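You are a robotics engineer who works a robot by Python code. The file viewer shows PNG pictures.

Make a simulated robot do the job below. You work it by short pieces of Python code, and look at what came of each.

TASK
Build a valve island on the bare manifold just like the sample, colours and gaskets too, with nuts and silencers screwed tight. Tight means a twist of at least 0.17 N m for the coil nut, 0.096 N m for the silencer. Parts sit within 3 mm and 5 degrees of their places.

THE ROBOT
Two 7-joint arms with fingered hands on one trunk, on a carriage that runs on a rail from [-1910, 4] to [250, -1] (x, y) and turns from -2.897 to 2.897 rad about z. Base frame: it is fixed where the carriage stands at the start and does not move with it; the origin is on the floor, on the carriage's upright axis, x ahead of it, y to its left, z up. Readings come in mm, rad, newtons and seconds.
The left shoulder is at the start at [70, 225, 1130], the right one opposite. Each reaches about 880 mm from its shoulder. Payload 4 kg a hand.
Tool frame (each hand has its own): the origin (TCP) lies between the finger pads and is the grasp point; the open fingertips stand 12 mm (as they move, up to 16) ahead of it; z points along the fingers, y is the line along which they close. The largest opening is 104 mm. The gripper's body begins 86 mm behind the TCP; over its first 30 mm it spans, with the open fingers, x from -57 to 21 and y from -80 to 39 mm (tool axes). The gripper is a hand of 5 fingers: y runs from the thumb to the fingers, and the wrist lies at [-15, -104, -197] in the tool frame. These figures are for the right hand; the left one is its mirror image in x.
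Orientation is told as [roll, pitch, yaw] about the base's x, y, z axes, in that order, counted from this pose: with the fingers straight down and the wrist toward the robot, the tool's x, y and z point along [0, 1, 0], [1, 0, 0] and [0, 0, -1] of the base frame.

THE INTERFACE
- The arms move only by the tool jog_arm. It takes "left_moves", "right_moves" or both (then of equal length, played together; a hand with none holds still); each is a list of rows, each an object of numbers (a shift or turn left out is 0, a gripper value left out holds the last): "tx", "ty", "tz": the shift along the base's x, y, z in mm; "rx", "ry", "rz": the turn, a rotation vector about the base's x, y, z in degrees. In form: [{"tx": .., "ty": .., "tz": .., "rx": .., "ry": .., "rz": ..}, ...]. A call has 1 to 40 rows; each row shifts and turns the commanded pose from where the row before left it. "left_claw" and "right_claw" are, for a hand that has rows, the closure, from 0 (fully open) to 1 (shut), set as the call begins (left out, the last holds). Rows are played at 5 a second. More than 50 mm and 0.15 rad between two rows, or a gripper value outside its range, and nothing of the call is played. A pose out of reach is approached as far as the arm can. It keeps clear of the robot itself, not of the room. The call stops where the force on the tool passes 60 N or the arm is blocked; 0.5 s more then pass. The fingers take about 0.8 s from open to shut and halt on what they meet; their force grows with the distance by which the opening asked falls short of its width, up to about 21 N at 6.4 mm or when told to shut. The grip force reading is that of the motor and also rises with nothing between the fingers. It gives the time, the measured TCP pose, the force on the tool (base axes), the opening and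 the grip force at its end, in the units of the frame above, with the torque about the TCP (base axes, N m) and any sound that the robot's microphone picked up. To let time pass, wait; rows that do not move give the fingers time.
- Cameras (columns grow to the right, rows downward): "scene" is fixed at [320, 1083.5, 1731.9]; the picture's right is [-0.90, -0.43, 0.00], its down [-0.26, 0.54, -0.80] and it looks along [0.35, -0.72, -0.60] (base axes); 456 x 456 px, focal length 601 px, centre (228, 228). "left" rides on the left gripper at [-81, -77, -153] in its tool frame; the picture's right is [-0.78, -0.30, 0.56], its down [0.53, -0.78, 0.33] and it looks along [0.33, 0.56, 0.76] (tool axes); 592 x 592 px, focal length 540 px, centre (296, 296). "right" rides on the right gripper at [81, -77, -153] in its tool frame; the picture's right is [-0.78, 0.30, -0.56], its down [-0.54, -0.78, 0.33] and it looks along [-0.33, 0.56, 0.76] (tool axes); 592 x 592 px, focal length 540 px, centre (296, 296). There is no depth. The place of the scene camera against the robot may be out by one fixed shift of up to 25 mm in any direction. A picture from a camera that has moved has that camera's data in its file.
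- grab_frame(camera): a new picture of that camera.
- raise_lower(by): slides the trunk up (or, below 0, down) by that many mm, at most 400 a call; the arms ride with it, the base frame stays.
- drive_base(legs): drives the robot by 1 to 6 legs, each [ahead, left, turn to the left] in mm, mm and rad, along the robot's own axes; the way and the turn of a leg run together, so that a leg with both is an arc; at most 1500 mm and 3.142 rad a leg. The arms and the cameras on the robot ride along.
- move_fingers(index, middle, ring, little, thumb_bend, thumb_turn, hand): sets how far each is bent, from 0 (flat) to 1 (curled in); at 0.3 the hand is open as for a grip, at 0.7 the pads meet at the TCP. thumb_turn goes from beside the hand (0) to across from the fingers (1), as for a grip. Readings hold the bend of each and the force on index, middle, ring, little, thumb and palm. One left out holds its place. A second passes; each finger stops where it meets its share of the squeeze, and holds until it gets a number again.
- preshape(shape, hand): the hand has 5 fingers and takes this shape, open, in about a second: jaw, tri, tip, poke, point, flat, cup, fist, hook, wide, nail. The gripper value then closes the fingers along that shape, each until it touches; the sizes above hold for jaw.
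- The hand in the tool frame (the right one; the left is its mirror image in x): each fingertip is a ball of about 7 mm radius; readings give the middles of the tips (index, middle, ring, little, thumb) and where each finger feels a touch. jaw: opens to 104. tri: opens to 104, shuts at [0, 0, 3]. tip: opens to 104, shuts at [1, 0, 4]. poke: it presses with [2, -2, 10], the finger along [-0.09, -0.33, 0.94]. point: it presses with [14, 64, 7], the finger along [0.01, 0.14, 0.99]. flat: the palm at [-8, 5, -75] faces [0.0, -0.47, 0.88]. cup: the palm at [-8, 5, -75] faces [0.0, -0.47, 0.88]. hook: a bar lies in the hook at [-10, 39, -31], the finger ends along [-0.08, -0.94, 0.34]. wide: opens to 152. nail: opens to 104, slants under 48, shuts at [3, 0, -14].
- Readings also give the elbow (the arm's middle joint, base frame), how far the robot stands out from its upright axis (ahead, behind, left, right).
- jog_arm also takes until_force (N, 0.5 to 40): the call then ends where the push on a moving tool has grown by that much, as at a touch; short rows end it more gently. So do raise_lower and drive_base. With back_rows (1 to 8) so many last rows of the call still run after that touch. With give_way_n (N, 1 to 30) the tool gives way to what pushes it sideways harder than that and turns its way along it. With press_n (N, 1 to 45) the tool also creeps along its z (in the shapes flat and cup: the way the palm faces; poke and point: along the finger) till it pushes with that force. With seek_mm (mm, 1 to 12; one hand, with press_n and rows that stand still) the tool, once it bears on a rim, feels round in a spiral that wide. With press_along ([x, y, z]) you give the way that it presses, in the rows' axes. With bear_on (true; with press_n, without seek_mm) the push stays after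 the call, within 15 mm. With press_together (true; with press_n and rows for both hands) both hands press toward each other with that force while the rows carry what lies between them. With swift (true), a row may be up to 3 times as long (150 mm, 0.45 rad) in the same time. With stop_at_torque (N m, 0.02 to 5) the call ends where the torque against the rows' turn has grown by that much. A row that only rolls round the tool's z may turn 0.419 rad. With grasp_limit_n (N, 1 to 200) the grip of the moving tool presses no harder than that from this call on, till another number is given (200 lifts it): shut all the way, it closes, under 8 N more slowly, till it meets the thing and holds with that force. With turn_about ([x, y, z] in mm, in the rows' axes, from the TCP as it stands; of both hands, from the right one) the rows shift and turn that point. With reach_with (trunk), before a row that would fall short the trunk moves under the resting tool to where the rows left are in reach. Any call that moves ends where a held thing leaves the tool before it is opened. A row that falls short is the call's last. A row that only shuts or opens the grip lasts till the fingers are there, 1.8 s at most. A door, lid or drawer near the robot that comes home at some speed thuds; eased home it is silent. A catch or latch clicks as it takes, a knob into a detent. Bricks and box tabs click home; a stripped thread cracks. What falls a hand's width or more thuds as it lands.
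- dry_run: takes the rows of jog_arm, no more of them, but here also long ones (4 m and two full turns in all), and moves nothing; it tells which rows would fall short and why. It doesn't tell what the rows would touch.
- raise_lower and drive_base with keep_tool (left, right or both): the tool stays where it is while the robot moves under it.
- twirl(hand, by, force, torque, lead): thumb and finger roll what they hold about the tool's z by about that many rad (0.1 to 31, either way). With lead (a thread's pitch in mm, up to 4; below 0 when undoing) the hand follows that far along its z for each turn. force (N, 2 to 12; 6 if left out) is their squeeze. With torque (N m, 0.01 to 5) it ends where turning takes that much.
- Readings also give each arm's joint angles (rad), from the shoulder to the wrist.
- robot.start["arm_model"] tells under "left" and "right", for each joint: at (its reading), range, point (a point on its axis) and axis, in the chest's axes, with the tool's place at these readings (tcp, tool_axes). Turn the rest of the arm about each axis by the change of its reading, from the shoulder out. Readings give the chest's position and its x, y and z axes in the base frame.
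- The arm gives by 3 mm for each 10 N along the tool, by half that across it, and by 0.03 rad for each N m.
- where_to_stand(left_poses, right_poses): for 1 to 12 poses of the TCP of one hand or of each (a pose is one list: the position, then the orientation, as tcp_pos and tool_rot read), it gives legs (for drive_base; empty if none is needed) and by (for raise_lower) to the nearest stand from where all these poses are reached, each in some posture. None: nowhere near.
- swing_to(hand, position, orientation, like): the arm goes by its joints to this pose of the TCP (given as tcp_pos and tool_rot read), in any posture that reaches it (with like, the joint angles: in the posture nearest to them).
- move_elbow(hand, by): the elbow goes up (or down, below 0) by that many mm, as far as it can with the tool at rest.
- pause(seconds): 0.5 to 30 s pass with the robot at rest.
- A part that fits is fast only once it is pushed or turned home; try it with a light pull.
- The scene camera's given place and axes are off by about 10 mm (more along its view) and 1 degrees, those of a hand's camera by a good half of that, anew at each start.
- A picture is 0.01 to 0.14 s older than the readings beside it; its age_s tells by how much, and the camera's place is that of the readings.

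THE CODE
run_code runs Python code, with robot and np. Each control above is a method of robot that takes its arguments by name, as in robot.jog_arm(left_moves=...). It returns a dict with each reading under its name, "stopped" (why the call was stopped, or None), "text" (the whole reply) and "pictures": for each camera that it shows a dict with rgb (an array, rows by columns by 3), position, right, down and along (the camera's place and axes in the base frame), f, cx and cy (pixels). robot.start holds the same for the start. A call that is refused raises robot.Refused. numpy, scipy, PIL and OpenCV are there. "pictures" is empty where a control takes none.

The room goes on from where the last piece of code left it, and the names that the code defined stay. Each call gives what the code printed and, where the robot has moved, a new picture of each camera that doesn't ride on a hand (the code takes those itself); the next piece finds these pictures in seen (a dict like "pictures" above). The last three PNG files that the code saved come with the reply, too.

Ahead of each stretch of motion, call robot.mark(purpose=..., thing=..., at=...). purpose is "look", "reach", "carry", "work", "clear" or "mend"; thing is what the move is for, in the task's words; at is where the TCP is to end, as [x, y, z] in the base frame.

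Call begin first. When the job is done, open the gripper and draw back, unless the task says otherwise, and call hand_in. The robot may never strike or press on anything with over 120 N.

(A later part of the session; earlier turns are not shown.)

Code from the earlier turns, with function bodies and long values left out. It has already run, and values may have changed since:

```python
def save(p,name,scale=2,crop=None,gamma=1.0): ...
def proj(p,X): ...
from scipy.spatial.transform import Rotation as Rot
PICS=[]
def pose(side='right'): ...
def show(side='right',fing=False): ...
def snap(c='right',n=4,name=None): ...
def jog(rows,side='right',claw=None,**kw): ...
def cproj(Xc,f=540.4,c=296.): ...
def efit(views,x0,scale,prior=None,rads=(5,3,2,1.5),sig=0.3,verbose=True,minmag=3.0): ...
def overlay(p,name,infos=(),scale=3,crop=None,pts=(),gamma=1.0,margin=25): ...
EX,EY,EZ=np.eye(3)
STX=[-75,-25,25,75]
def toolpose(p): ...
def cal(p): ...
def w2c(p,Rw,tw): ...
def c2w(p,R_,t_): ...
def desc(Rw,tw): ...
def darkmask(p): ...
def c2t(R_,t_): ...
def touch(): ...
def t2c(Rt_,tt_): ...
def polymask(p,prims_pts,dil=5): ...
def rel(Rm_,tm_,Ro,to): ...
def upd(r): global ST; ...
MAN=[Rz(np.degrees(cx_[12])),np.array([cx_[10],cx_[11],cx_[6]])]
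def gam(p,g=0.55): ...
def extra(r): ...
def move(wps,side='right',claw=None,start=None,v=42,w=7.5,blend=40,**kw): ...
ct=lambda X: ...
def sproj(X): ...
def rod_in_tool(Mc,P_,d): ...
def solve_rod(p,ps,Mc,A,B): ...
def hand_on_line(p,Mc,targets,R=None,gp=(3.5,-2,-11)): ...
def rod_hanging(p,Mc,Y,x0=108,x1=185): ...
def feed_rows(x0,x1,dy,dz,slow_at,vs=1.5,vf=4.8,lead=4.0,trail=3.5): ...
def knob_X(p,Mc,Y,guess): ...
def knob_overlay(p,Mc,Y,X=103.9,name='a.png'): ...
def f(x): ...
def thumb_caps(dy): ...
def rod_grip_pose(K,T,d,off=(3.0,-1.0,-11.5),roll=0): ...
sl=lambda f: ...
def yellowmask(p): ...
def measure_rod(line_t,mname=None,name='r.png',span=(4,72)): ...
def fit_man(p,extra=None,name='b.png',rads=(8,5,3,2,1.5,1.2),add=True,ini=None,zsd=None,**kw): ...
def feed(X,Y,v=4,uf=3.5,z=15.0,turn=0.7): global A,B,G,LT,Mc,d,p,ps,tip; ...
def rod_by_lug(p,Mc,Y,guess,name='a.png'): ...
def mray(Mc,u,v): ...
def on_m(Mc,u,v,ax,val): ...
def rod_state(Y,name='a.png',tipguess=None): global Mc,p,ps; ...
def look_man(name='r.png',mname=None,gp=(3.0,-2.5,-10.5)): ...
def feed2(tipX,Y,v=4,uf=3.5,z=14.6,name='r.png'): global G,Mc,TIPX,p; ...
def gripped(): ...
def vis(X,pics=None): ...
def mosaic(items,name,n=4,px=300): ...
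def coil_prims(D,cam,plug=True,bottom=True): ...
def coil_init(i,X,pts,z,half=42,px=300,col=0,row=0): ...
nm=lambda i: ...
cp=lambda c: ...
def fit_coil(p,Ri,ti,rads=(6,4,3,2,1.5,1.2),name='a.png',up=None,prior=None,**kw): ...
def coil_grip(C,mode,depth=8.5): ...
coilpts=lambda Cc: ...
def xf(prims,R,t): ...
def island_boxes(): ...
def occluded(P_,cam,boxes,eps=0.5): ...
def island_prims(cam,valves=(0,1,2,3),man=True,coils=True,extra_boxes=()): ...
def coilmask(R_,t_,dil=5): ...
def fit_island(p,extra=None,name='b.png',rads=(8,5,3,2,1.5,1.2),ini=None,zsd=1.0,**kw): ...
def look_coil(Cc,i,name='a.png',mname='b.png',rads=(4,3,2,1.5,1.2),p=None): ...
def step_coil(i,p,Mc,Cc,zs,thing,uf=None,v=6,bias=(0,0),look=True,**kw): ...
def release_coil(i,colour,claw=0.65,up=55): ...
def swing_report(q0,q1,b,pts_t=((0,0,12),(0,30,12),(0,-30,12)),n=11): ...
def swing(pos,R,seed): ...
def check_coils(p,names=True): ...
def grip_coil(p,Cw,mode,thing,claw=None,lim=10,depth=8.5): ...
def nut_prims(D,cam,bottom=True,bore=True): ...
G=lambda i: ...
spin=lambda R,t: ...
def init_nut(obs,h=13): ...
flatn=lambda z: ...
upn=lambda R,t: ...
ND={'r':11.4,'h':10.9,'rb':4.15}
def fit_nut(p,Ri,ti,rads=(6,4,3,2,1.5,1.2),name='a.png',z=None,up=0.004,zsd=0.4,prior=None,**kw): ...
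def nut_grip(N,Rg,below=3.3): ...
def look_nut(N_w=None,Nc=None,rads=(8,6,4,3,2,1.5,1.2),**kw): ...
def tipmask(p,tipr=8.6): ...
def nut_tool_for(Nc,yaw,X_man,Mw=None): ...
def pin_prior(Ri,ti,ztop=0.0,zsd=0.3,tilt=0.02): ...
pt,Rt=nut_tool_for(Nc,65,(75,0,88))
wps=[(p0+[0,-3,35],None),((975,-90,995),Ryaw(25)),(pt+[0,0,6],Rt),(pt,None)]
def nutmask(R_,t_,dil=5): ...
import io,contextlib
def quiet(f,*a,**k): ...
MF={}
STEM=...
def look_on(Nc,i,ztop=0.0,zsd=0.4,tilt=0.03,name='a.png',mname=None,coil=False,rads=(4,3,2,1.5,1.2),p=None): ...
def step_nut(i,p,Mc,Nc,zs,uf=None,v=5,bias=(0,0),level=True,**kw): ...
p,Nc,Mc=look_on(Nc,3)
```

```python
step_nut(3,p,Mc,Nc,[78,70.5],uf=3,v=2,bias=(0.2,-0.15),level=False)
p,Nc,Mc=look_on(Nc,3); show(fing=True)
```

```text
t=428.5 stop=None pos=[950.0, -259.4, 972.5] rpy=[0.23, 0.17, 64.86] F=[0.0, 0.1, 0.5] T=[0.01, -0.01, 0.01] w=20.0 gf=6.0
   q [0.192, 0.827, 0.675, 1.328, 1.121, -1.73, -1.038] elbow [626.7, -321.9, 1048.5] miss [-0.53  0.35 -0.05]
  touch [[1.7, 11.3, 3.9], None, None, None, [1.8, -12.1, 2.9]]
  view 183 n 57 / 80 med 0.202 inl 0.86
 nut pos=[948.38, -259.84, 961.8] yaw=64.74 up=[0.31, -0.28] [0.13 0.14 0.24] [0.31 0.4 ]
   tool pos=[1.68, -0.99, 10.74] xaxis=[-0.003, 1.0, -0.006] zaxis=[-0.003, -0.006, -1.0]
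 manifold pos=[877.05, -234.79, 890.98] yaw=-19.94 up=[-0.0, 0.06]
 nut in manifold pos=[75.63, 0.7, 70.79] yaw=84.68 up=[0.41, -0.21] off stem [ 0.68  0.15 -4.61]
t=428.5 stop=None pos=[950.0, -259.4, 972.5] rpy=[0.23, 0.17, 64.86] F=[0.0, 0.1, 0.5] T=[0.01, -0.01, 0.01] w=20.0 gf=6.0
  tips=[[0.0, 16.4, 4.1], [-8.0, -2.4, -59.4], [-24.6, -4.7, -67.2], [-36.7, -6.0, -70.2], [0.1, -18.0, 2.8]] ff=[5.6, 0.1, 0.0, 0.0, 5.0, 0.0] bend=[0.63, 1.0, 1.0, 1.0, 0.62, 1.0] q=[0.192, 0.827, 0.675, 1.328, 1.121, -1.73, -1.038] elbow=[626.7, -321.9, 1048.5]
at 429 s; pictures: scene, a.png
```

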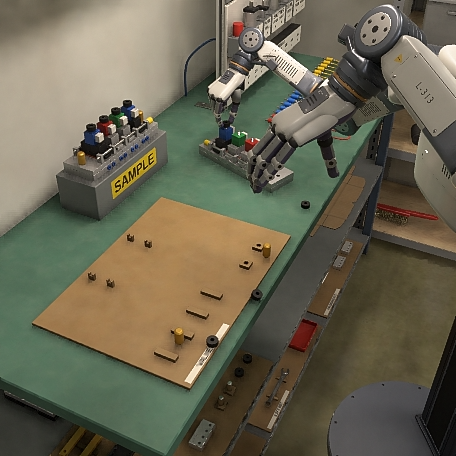

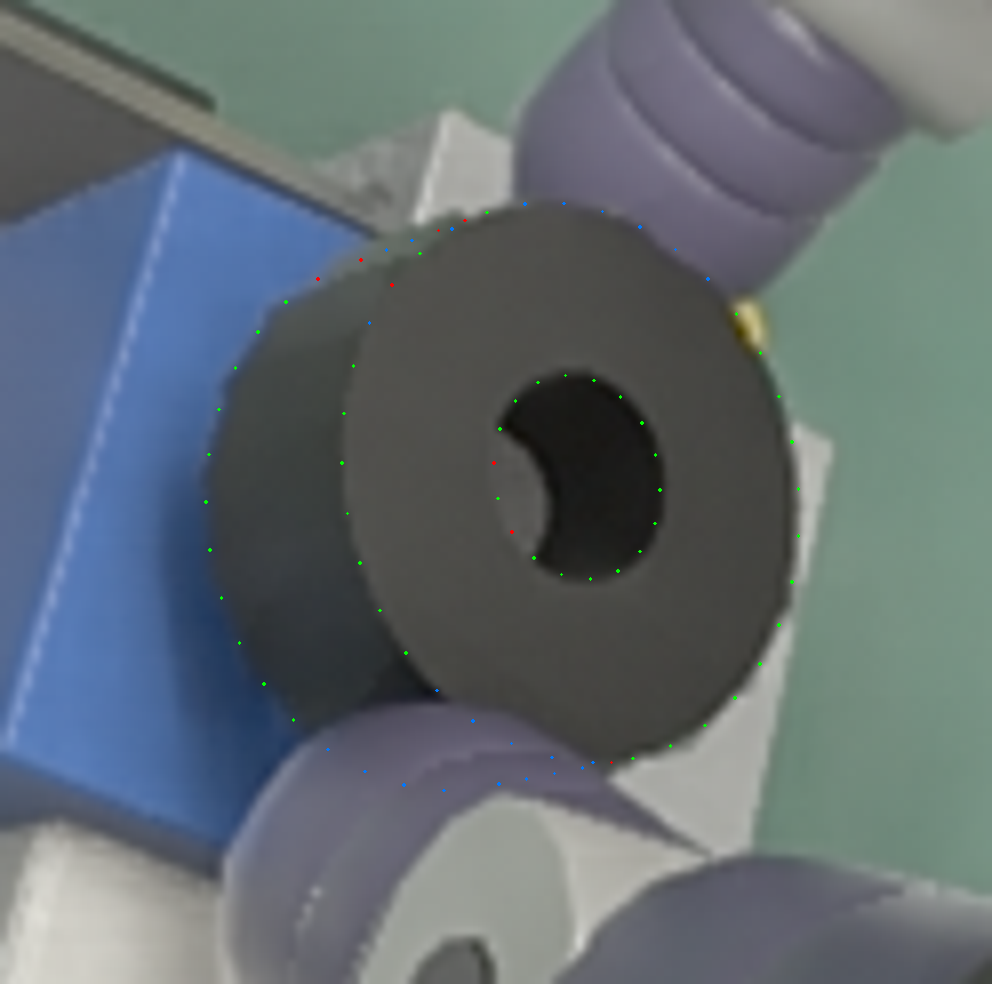

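```python
p0,_=pose(); robot.mark(purpose='work',thing='coil nut',at=[float(p0[0]),float(p0[1]),float(p0[2]-5)])
r=jog([{}]*5,press_n=3); show(fing=True); extra(r); touch()
p,Nc,Mc=look_on(Nc,3,zsd=0.8,coil=True)
```

```text
t=429.8 stop=None pos=[951.2, -259.2, 969.9] rpy=[0.17, 0.23, 64.8] F=[-0.3, 0.3, 3.0] T=[0.01, 0.0, -0.02] w=21.3 gf=6.5
  tips=[[0.0, 16.4, 4.1], [-8.0, -2.4, -59.4], [-24.6, -4.7, -67.2], [-36.7, -6.0, -70.2], [-0.4, -17.4, 2.0]] ff=[5.9, 0.0, 0.0, 0.0, 6.0, 0.2] bend=[0.63, 1.0, 1.0, 1.0, 0.61, 1.0] q=[0.192, 0.826, 0.675, 1.328, 1.121, -1.728, -1.04] elbow=[625.8, -320.6, 1048.2]
  >> []
  touch [[0.9, 11.4, 3.9], None, None, None, [1.1, -11.4, 2.4]]
  view 184 n 56 / 80 med 0.174 inl 0.8
 nut pos=[949.33, -259.24, 959.9] yaw=64.71 up=[0.1, 0.59] [0.15 0.17 0.28] [0.34 0.42]
   tool pos=[1.38, -0.99, 10.45] xaxis=[-0.003, 1.0, 0.006] zaxis=[0.006, 0.006, -1.0]
 manifold pos=[877.72, -234.16, 889.62] yaw=-19.98 up=[0.11, 0.02]
 nut in manifold pos=[75.75, 0.84, 70.42] yaw=84.69 up=[-0.2, 0.53] off stem [ 0.8   0.29 -4.98]
  view 184 n 77 / 127 med 0.201 inl 0.9
 island pos=[877.72, -234.16, 889.62] yaw=-19.98 up=[0.11, 0.02] [0.05 0.05 0.16] [0.11 0.07 0.04]
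 coil 0 not visible 0
 coil 1 not visible 16
 coil 2 green pos=[24.34, 1.14, 34.43] yaw=-89.41 up=[0.13, -0.24] n 85 inl 0.78 sdyaw 0.08
 coil 3 blue pos=[75.62, 0.08, 34.52] yaw=-89.38 up=[0.06, 0.05] n 69 inl 0.87 sdyaw 0.10
at 430 s; pictures: scene, a.png
```

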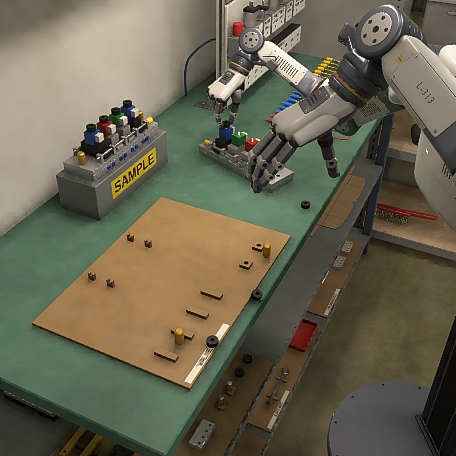

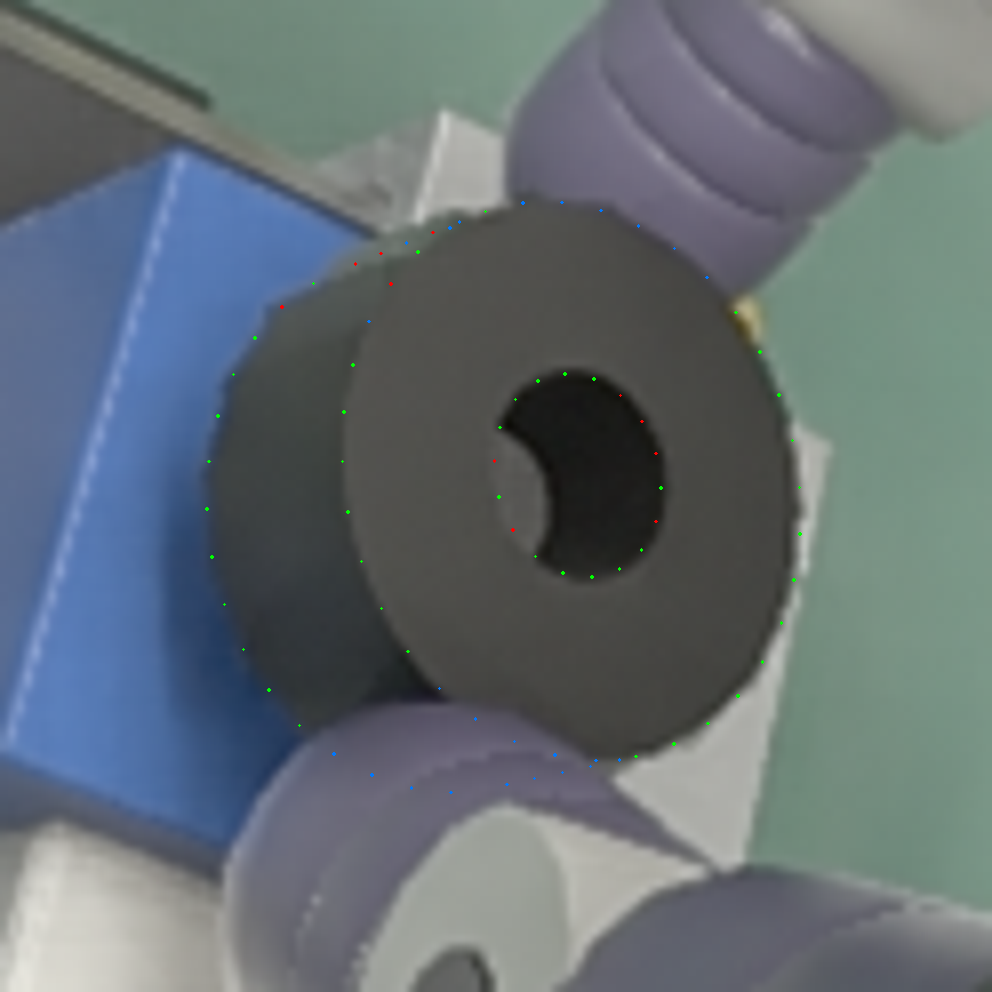

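```python
r=upd(robot.twirl(hand='right',by=6.3,force=6,torque=0.1,lead=0.5)); show(fing=True); extra(r); touch()
p,Nc,Mc=look_on(Nc,3,ztop=-1,zsd=2,coil=True,rads=(8,6,4,3,2,1.5,1.2)); save(p,'r.png',2)
```

```text
t=450.3 stop=None pos=[951.7, -259.3, 970.5] rpy=[0.23, 0.23, 64.8] F=[-0.9, -1.1, 0.1] T=[0.0, 0.02, 0.01] w=25.7 gf=0.1
  tips=[[3.7, 20.1, 5.0], [-8.0, -1.7, -51.5], [-25.4, -6.0, -59.3], [-36.9, -7.3, -65.3], [-4.3, -20.8, 3.0]] ff=[0.0, 0.1, 0.0, 0.1, 0.1, 0.0] bend=[0.59, 0.96, 0.98, 0.98, 0.61, 1.0] q=[0.192, 0.826, 0.674, 1.325, 1.119, -1.726, -1.04] elbow=[627.6, -322.2, 1047.7]
  >> ['fingers rolled: 6.301', 'strokes: 10']
  touch None
  view 185 n 73 / 80 med 0.236 inl 0.78
 nut pos=[948.25, -259.76, 961.3] yaw=64.67 up=[0.56, 0.57] [0.15 0.15 0.27] [0.28 0.3 ]
   tool pos=[2.47, -2.53, 9.64] xaxis=[-0.003, 1.0, 0.009] zaxis=[-0.0, 0.009, -1.0]
 manifold pos=[877.92, -233.8, 891.25] yaw=-20.03 up=[0.04, 0.03]
 nut in manifold pos=[74.93, -0.35, 70.07] yaw=84.70 up=[0.31, 0.69] off stem [-0.02 -0.9  -5.33]
  view 185 n 82 / 127 med 0.212 inl 0.88
 island pos=[877.92, -233.8, 891.25] yaw=-20.03 up=[0.04, 0.03] [0.05 0.05 0.15] [0.1  0.06 0.04]
 coil 0 not visible 0
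 coil 1 not visible 16
 coil 2 green pos=[24.2, 1.08, 34.45] yaw=-89.38 up=[0.41, -0.19] n 84 inl 0.82 sdyaw 0.08
 coil 3 blue pos=[75.41, -0.45, 34.43] yaw=-91.00 up=[0.06, -0.22] n 70 inl 0.91 sdyaw 0.10
at 450 s; pictures: scene, a.png, r.png
```

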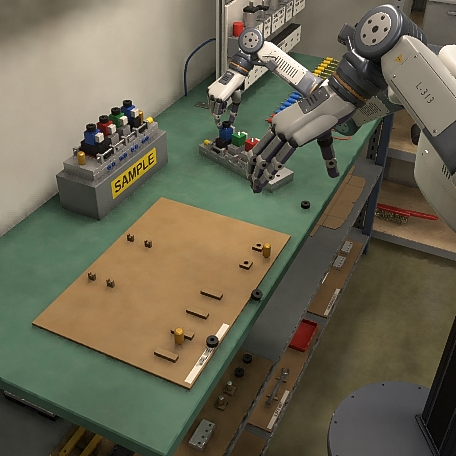

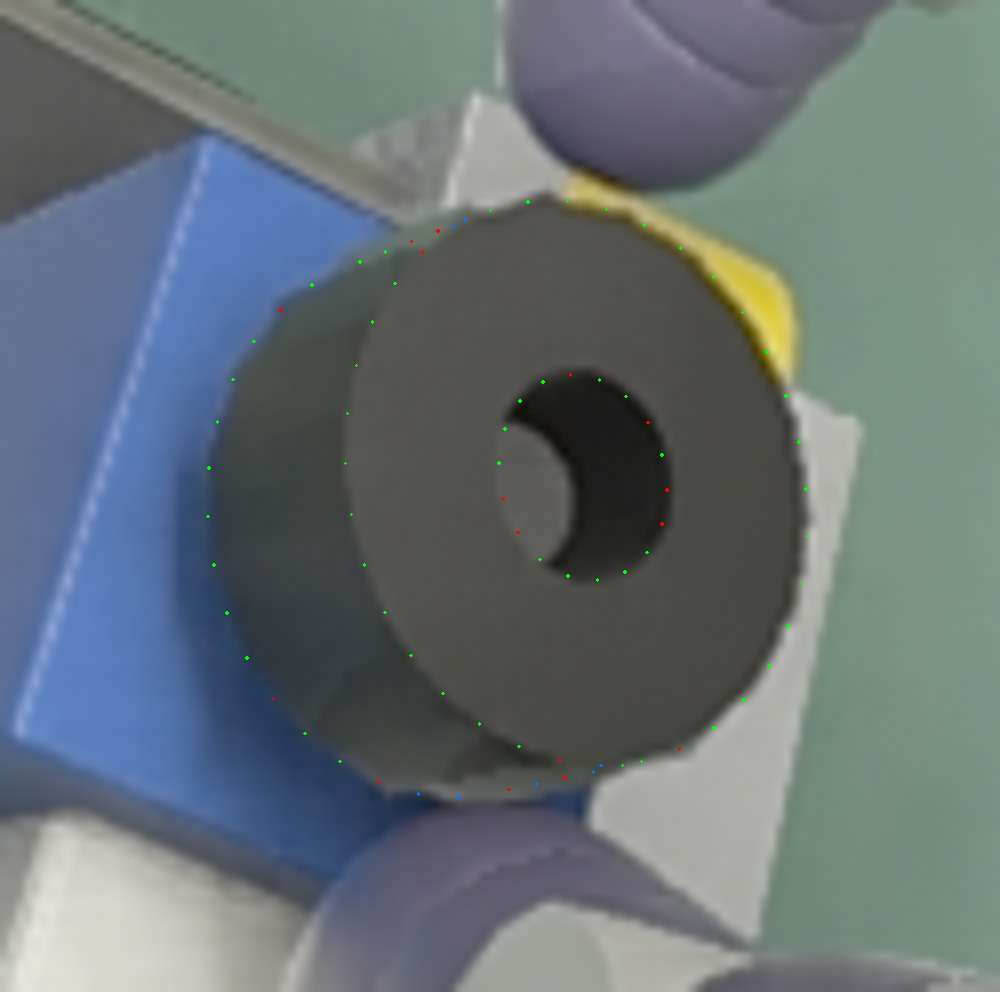

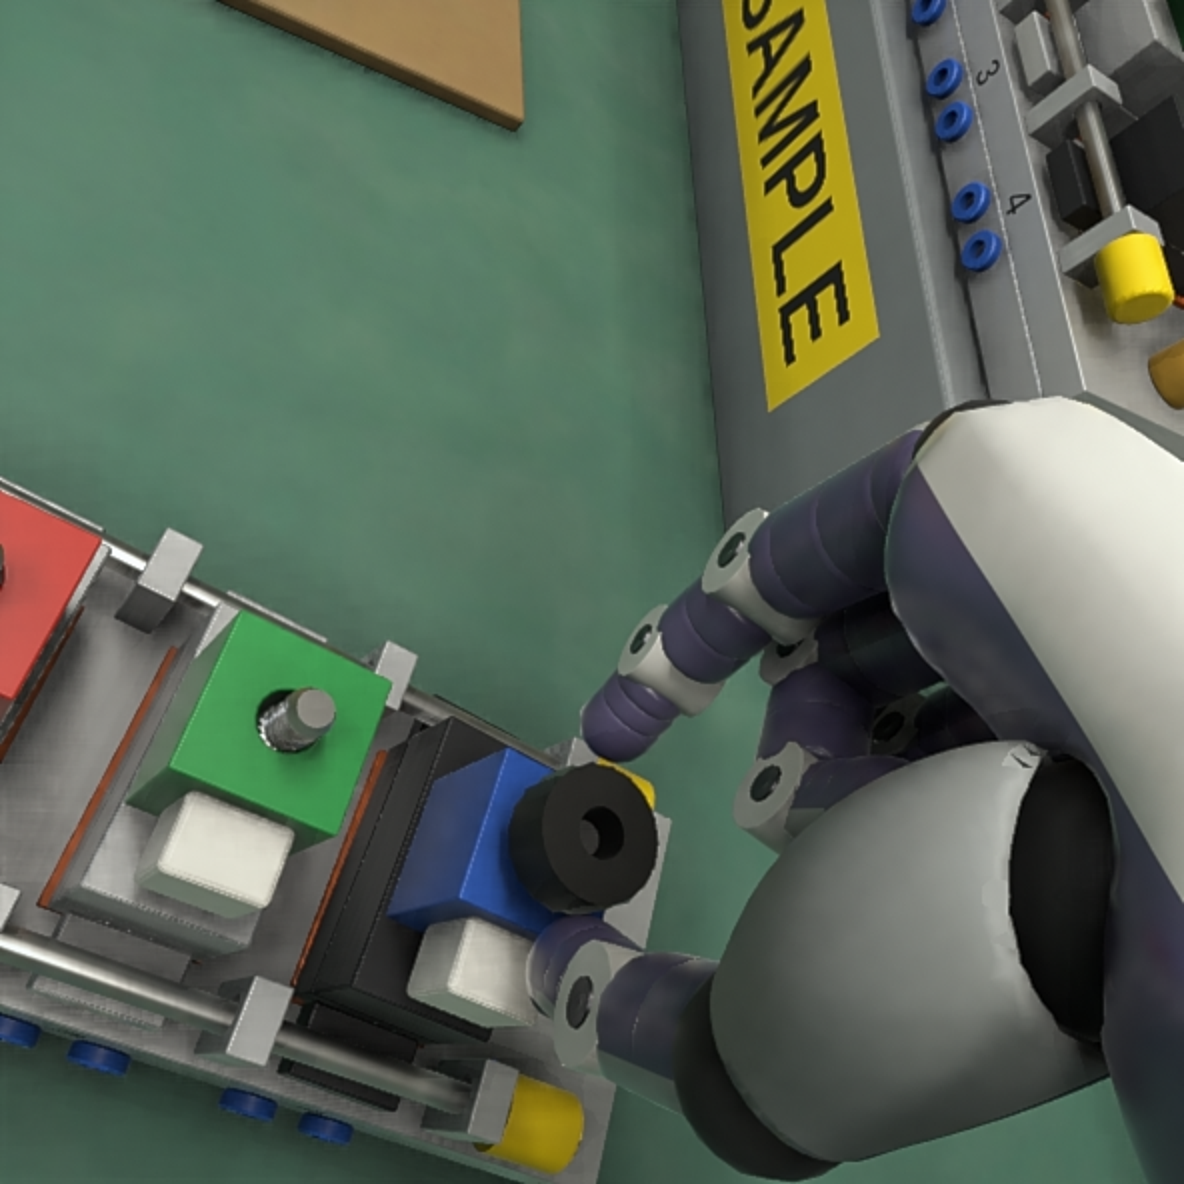

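```python
def nut_z(p,Mc,i,z0,name=None,rads=(5,3,2,1.5,1.2)):
    cam=-Mc[0].T@Mc[1]; pr=nut_prims(ND,cam-[STX[i],0,z0])
    def fn(x): return pr,Mc[0],Mc[0]@np.array([STEM[i][0]+x[0],STEM[i][1]+x[1],x[2]])+Mc[1]
    a=np.arctan2(cam[1],cam[0]-STX[i]); u=np.array([np.cos(a),np.sin(a)])
    x,sd,inf=efit([(gam(p),fn)],[0,0,z0],[1,1,1],prior=lambda x:np.r_[(x[:2]@u)/0.02,(x[:2]@[-u[1],u[0]])/1.0],rads=rads,verbose=False,minmag=2)
    Nc=fn(x)[1:]; top=ct(Nc[0]@[0,0,ND['h']]+Nc[1])
    if name: overlay(p,name,inf[0],gamma=0.6)
    print('  nut z %.2f side %.2f  top in tool'%(x[2],x[:2]@[-u[1],u[0]]),top.round(2),'inl %.2f'%(np.abs(inf[0]['e'][inf[0]['ok']])<0.6).mean()); return x[2],top,Nc
for idx in (183,184,185):
    q=PICS[idx]; Mq=quiet(fit_island,q,nutmask(*Nc),name=None,valves=(),coils=False,zsd=1.0); nut_z(q,Mq,3,70)
```

```text
nut z 71.85 side 0.33  top in tool [ 2.18 -1.49 -1.21] inl 0.83
  nut z 71.75 side 0.11  top in tool [ 2.12 -1.46 -1.74] inl 0.86
  nut z 69.50 side 0.66  top in tool [ 2.14 -2.16 -0.69] inl 0.84
at 450 s; pictures: none, as the robot has not moved
```

```python
def look_run(i,z0,name='a.png'):
    p=snap('right',5); p['mask']=tipmask(p)
    Mc0=w2c(p,*MAN); m=nutmask(Mc0[0],Mc0[0]@np.array([STEM[i][0],STEM[i][1],z0])+Mc0[1],9)
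    Mc=quiet(fit_island,p,m,name=None,valves=(),coils=False,zsd=1.0); print('  manifold',desc(*c2w(p,*Mc)))
    z,top,Nc=nut_z(p,Mc,i,z0,name=name,rads=(8,5,3,2,1.5,1.2))
    q=dict(p); q['mask']=p['mask']|nutmask(*Nc); s=io.StringIO()
    with contextlib.redirect_stdout(s): check_coils(q,names=False)
    print('\n'.join(l for l in s.getvalue().split('\n') if l.startswith(' coil') and 'not vis' not in l))
    return p,Mc,z,top
r=upd(robot.twirl(hand='right',by=18,force=6,torque=0.08,lead=0.7)); show(fing=True); extra(r); touch()
p,Mc,z,top=look_run(3,66.5)
```

```text
t=507.2 stop=the twist at the wrist rose to the torque asked for pos=[950.9, -258.3, 967.6] rpy=[0.52, 0.06, 31.74] F=[0.5, 0.6, 0.4] T=[-0.01, -0.01, 0.01] w=28.1 gf=0.0
  tips=[[0.6, 20.9, 4.5], [-7.8, -4.7, -47.2], [-25.3, -7.0, -56.6], [-35.9, -8.6, -61.9], [-0.6, -21.8, 3.5]] ff=[0.0, 0.0, 0.0, 0.0, 0.0, 0.0] bend=[0.59, 0.93, 0.95, 0.96, 0.59, 1.0] q=[0.087, 0.684, 0.766, 1.611, 0.827, -1.573, -0.487] elbow=[590.4, -308.4, 1011.2]
  >> ['fingers rolled: 14.853', 'strokes: 21', 'stopped: the twist at the wrist rose to the torque asked for']
  touch None
  manifold pos=[878.62, -233.34, 890.85] yaw=-19.97 up=[-0.09, -0.03]
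  nut z 67.72 side 0.02  top in tool [ 0.39 -2.22 -1.04] inl 0.92
 coil 2 green pos=[24.34, 0.82, 34.87] yaw=-89.27 up=[0.13, 0.15] n 77 inl 0.79 sdyaw 0.10
 coil 3 blue pos=[75.01, 0.36, 35.57] yaw=-91.48 up=[-0.07, -0.02] n 47 inl 0.87 sdyaw 0.22
at 507 s; pictures: scene, a.png
```

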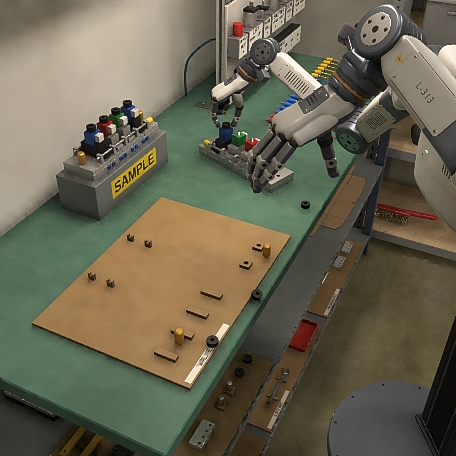

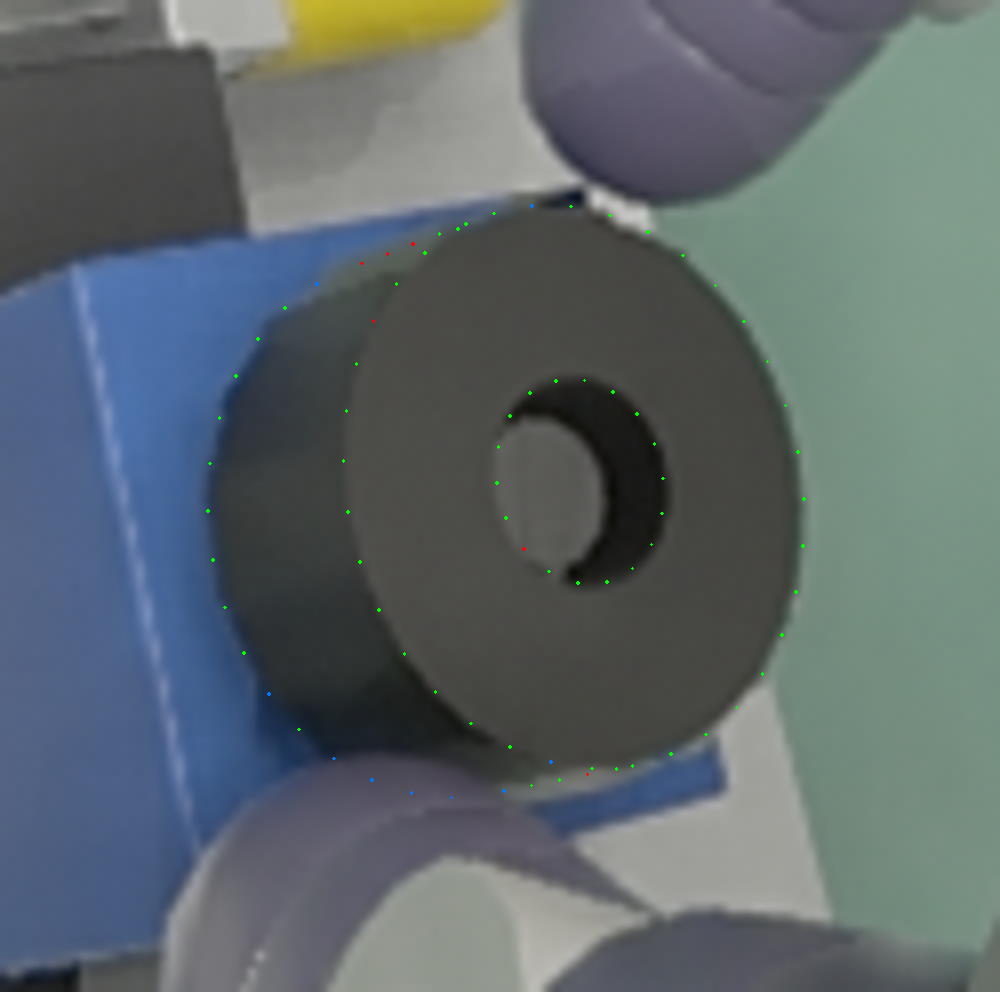

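```python
def nut_depth(p,Mc,i,z0,d0,name=None):
    cam=-Mc[0].T@Mc[1]; a=np.degrees(np.arctan2(cam[1],cam[0]-STX[i]))
    def fn(x):
        h=ND['h']; pr=[('C',(0,0,h),EX,EY,ND['r'],24),('C',(0,0,h),EX,EY,ND['rb'],14,a+180-110,a+180+110),('C',(0,0,h-x[3]),EX,EY,2.95,12,a+180-55,a+180+55)]
        return pr,Mc[0],Mc[0]@np.array([STEM[i][0]+x[0],STEM[i][1]+x[1],x[2]])+Mc[1]
    q=gam(p); q['mask']=None
    x,sd,inf=efit([(q,fn)],[0,0,z0,d0],[1,1,1,1],prior=lambda x:np.r_[x[:2]/1.0,(x[2]+ND['h']-x[3]-75.4)/0.3],rads=(4,3,2,1.5,1.2),verbose=False,minmag=2)
    if name: overlay(p,name,inf[0],gamma=0.6)
    print('  stem tip below nut top %.2f'%x[3],x.round(2)); return x[3]
for idx,z0,d0 in [(183,71.5,7),(184,71.5,7),(185,70,5.5),(186,67.5,3)]:
    q=PICS[idx]; Mq=quiet(fit_island,q,nutmask(*Nc),name=None,valves=(),coils=False,zsd=1.0); nut_depth(q,Mq,3,z0,d0,name='a.png')
cands=[]
for q in PICS:
    if q['cam']!='right': continue
    c=cal(q)
    for y in(-75,-25,25,75):
        X=np.array([1150,y,1040.]); uv=proj(c,X); d=(X-c['position'])@c['along']
        if d>0 and (uv>15).all() and (uv<577).all() and not (uv[0]>330 and uv[1]>200): cands.append((int(d),q['idx'],y,uv.round().tolist()))
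print(sorted(cands)[:12])
ps=snap('scene',8); save(ps,'s.png',7,crop=(75,85,265,175))
```

```text
stem tip below nut top 6.77 [ 0.58  0.03 71.2   6.77]
  stem tip below nut top 6.74 [ 0.39  0.1  71.27  6.74]
  stem tip below nut top 5.30 [ 0.25 -0.55 69.75  5.3 ]
  stem tip below nut top 2.64 [ 0.43 -0.02 67.13  2.64]
[(335, 177, -25, [574.0, 21.0]), (417, 5, -75, [540.0, 179.0]), (433, 5, -25, [523.0, 125.0]), (449, 5, 25, [507.0, 74.0]), (465, 5, 75, [492.0, 27.0])]
at 507 s; pictures: a.png, s.png
```

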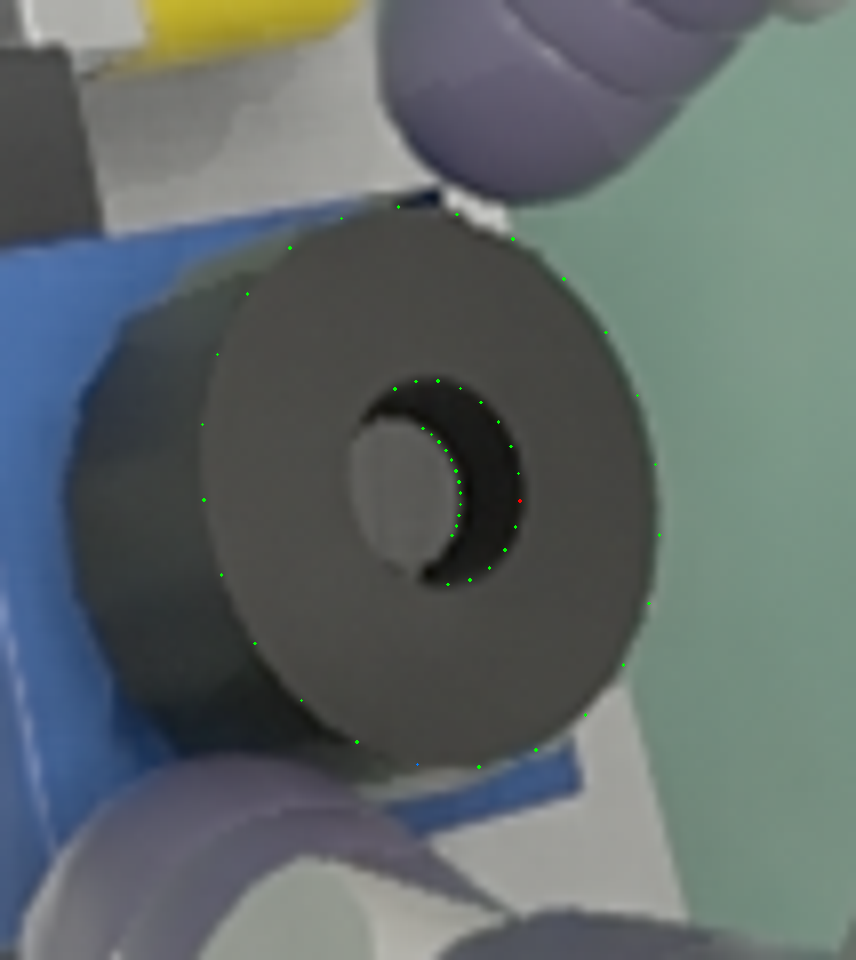

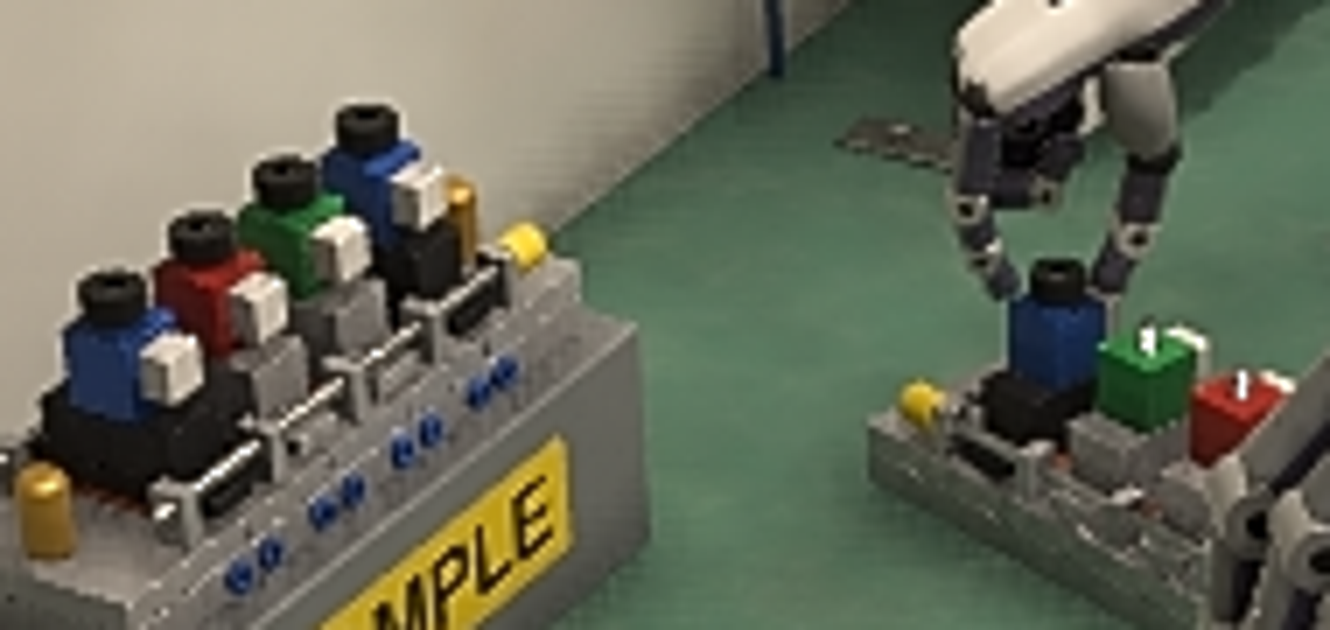

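```python
r=upd(robot.twirl(hand='right',by=3,force=8,torque=0.24,lead=0.5)); show(fing=True); extra(r); touch()
p,Mc,z,top=look_run(3,67,name=None); nut_depth(p,Mc,3,67,2.6,name='a.png'); save(p,'r.png',2)
```

```text
t=528.1 stop=None pos=[944.5, -266.0, 967.7] rpy=[-0.11, 0.52, -81.02] F=[0.6, 2.1, -0.6] T=[-0.01, -0.02, 0.01] w=30.0 gf=0.0
  tips=[[-0.1, 22.0, 4.2], [-7.8, -4.7, -47.2], [-25.3, -7.0, -56.6], [-36.7, -8.3, -61.8], [-1.5, -22.6, 2.5]] ff=[0.0, 0.0, 0.0, 0.0, 1.3, 0.0] bend=[0.58, 0.93, 0.95, 0.96, 0.59, 1.0] q=[0.478, 0.394, 0.534, 1.58, -0.62, -1.972, 1.066] elbow=[637.7, -165.0, 997.3]
  >> ['fingers rolled: 3.002', 'strokes: 4']
  touch [None, None, None, None, [1.5, -16.8, 2.9]]
  manifold pos=[878.71, -232.86, 890.83] yaw=-20.08 up=[-0.25, -0.07]
  nut z 70.54 side -1.36  top in tool [ 7.29 -6.98 -4.71] inl 0.61
 coil 2 green pos=[25.64, 0.63, 34.42] yaw=-86.84 up=[0.05, -0.23] n 21 inl 0.81 sdyaw 0.39
 coil 3 blue pos=[75.76, -0.82, 35.23] yaw=-90.40 up=[0.58, -0.9] n 61 inl 0.92 sdyaw 0.11
  stem tip below nut top 4.19 [ 0.35 -0.43 68.55  4.19]
at 528 s; pictures: scene, a.png, r.png
```

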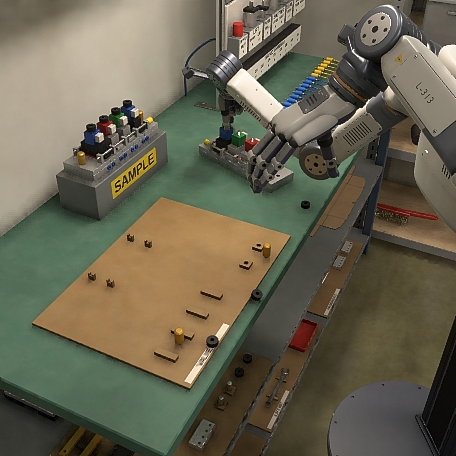

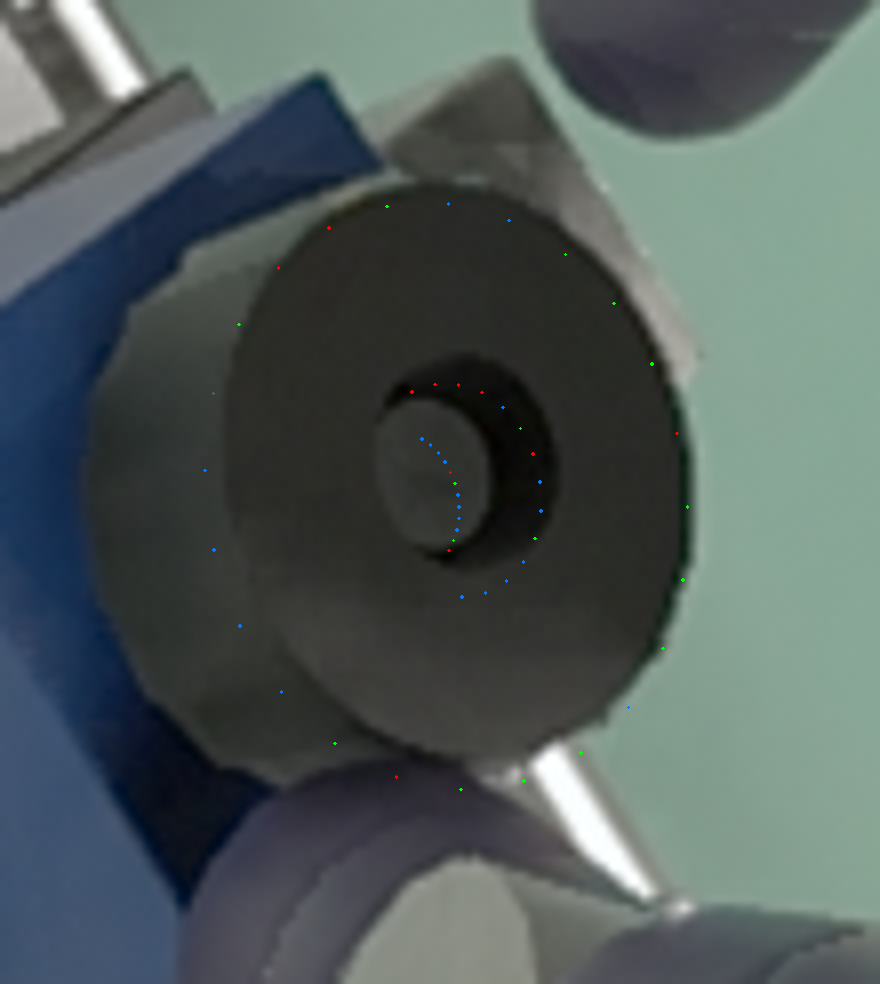

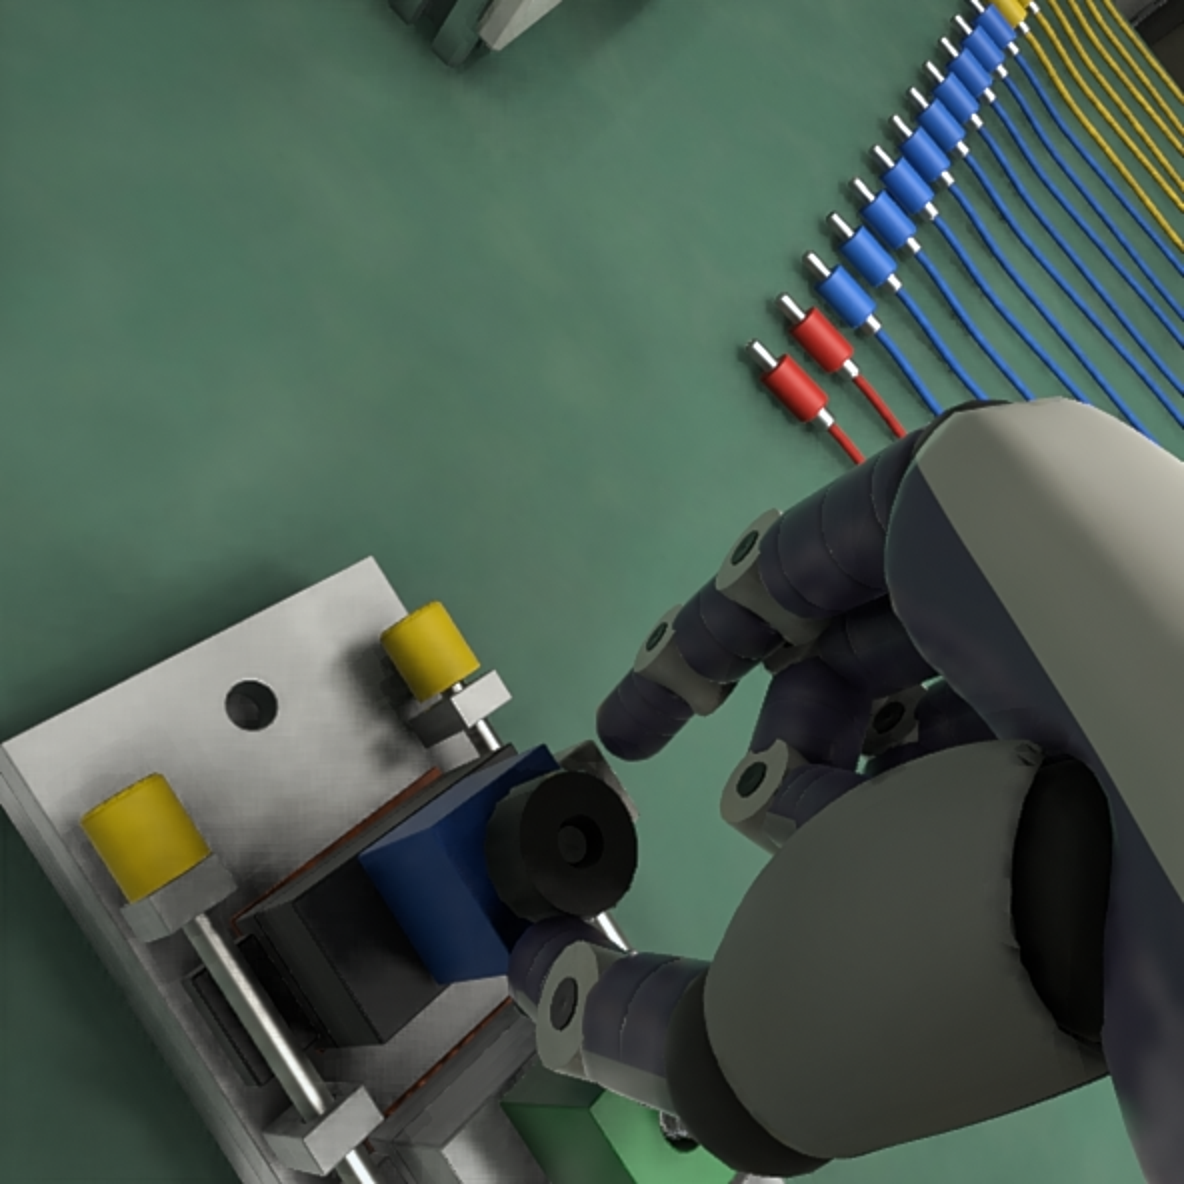

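```python
Ri,ti=t2c(np.diag([1.,-1,-1]),[3.5,-4.5,10.5])
Nc=fit_nut(p,Ri,ti,rads=(12,8,6,4,3,2,1.5,1.2),up=0.02,name=None); print(desc(*rel(*Mc,*Nc)))
def tip_depth(p,Nc,d0,name='a.png'):
    cam=-Nc[0].T@Nc[1]; a=np.degrees(np.arctan2(cam[1],cam[0])); h=ND['h']
    def fn(x):
        pr=[('C',(0,0,h),EX,EY,ND['r'],24),('C',(0,0,h),EX,EY,ND['rb'],14,a+180-110,a+180+110),('C',(0,0,h-x[3]),EX,EY,2.95,12,a+180-55,a+180+55)]
        return pr,Nc[0],Nc[1]+Nc[0]@x[:3]
    q=gam(p,0.4); q['mask']=None
    x,sd,inf=efit([(q,fn)],[0,0,0,d0],[1,1,1,1],prior=lambda x:x[2:3]/0.3,rads=(3,2,1.5,1.2),verbose=False,minmag=1.5)
    if name: overlay(p,name,inf[0],gamma=0.5)
    print('  stem tip below nut top %.2f'%x[3],x.round(2)); return x[3]
tip_depth(p,Nc,2.3)
save(p,'r.png',8,crop=(170,280,290,400),gamma=0.8)
for y in(-36,36):
    print(y,[cproj(Mc[0]@np.array([x,y,15+6.5])+Mc[1]).round(1).tolist() for x in(103.8,107,110,118,121)])
```

```text
view 188 n 73 / 80 med 0.249 inl 0.74
 nut pos=[948.76, -260.08, 958.6] yaw=8.99 up=[-0.14, -1.61] [0.16 0.14 0.27] [0.3  0.29]
   tool pos=[5.99, -6.07, 9.23] xaxis=[1.0, 0.0, -0.008] zaxis=[-0.008, 0.019, -1.0]
pos=[75.39, -1.35, 67.5] yaw=29.07 up=[0.63, -1.41]
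  stem tip below nut top 2.56 [-0.11 -0.1  -0.1   2.56]
-36 [[236.2, 341.8], [232.4, 335.6], [228.8, 329.9], [219.2, 314.4], [215.5, 308.6]]
36 [[91.4, 437.2], [86.6, 429.6], [82.1, 422.4], [70.0, 403.4], [65.4, 396.2]]
at 528 s; pictures: a.png, r.png
```

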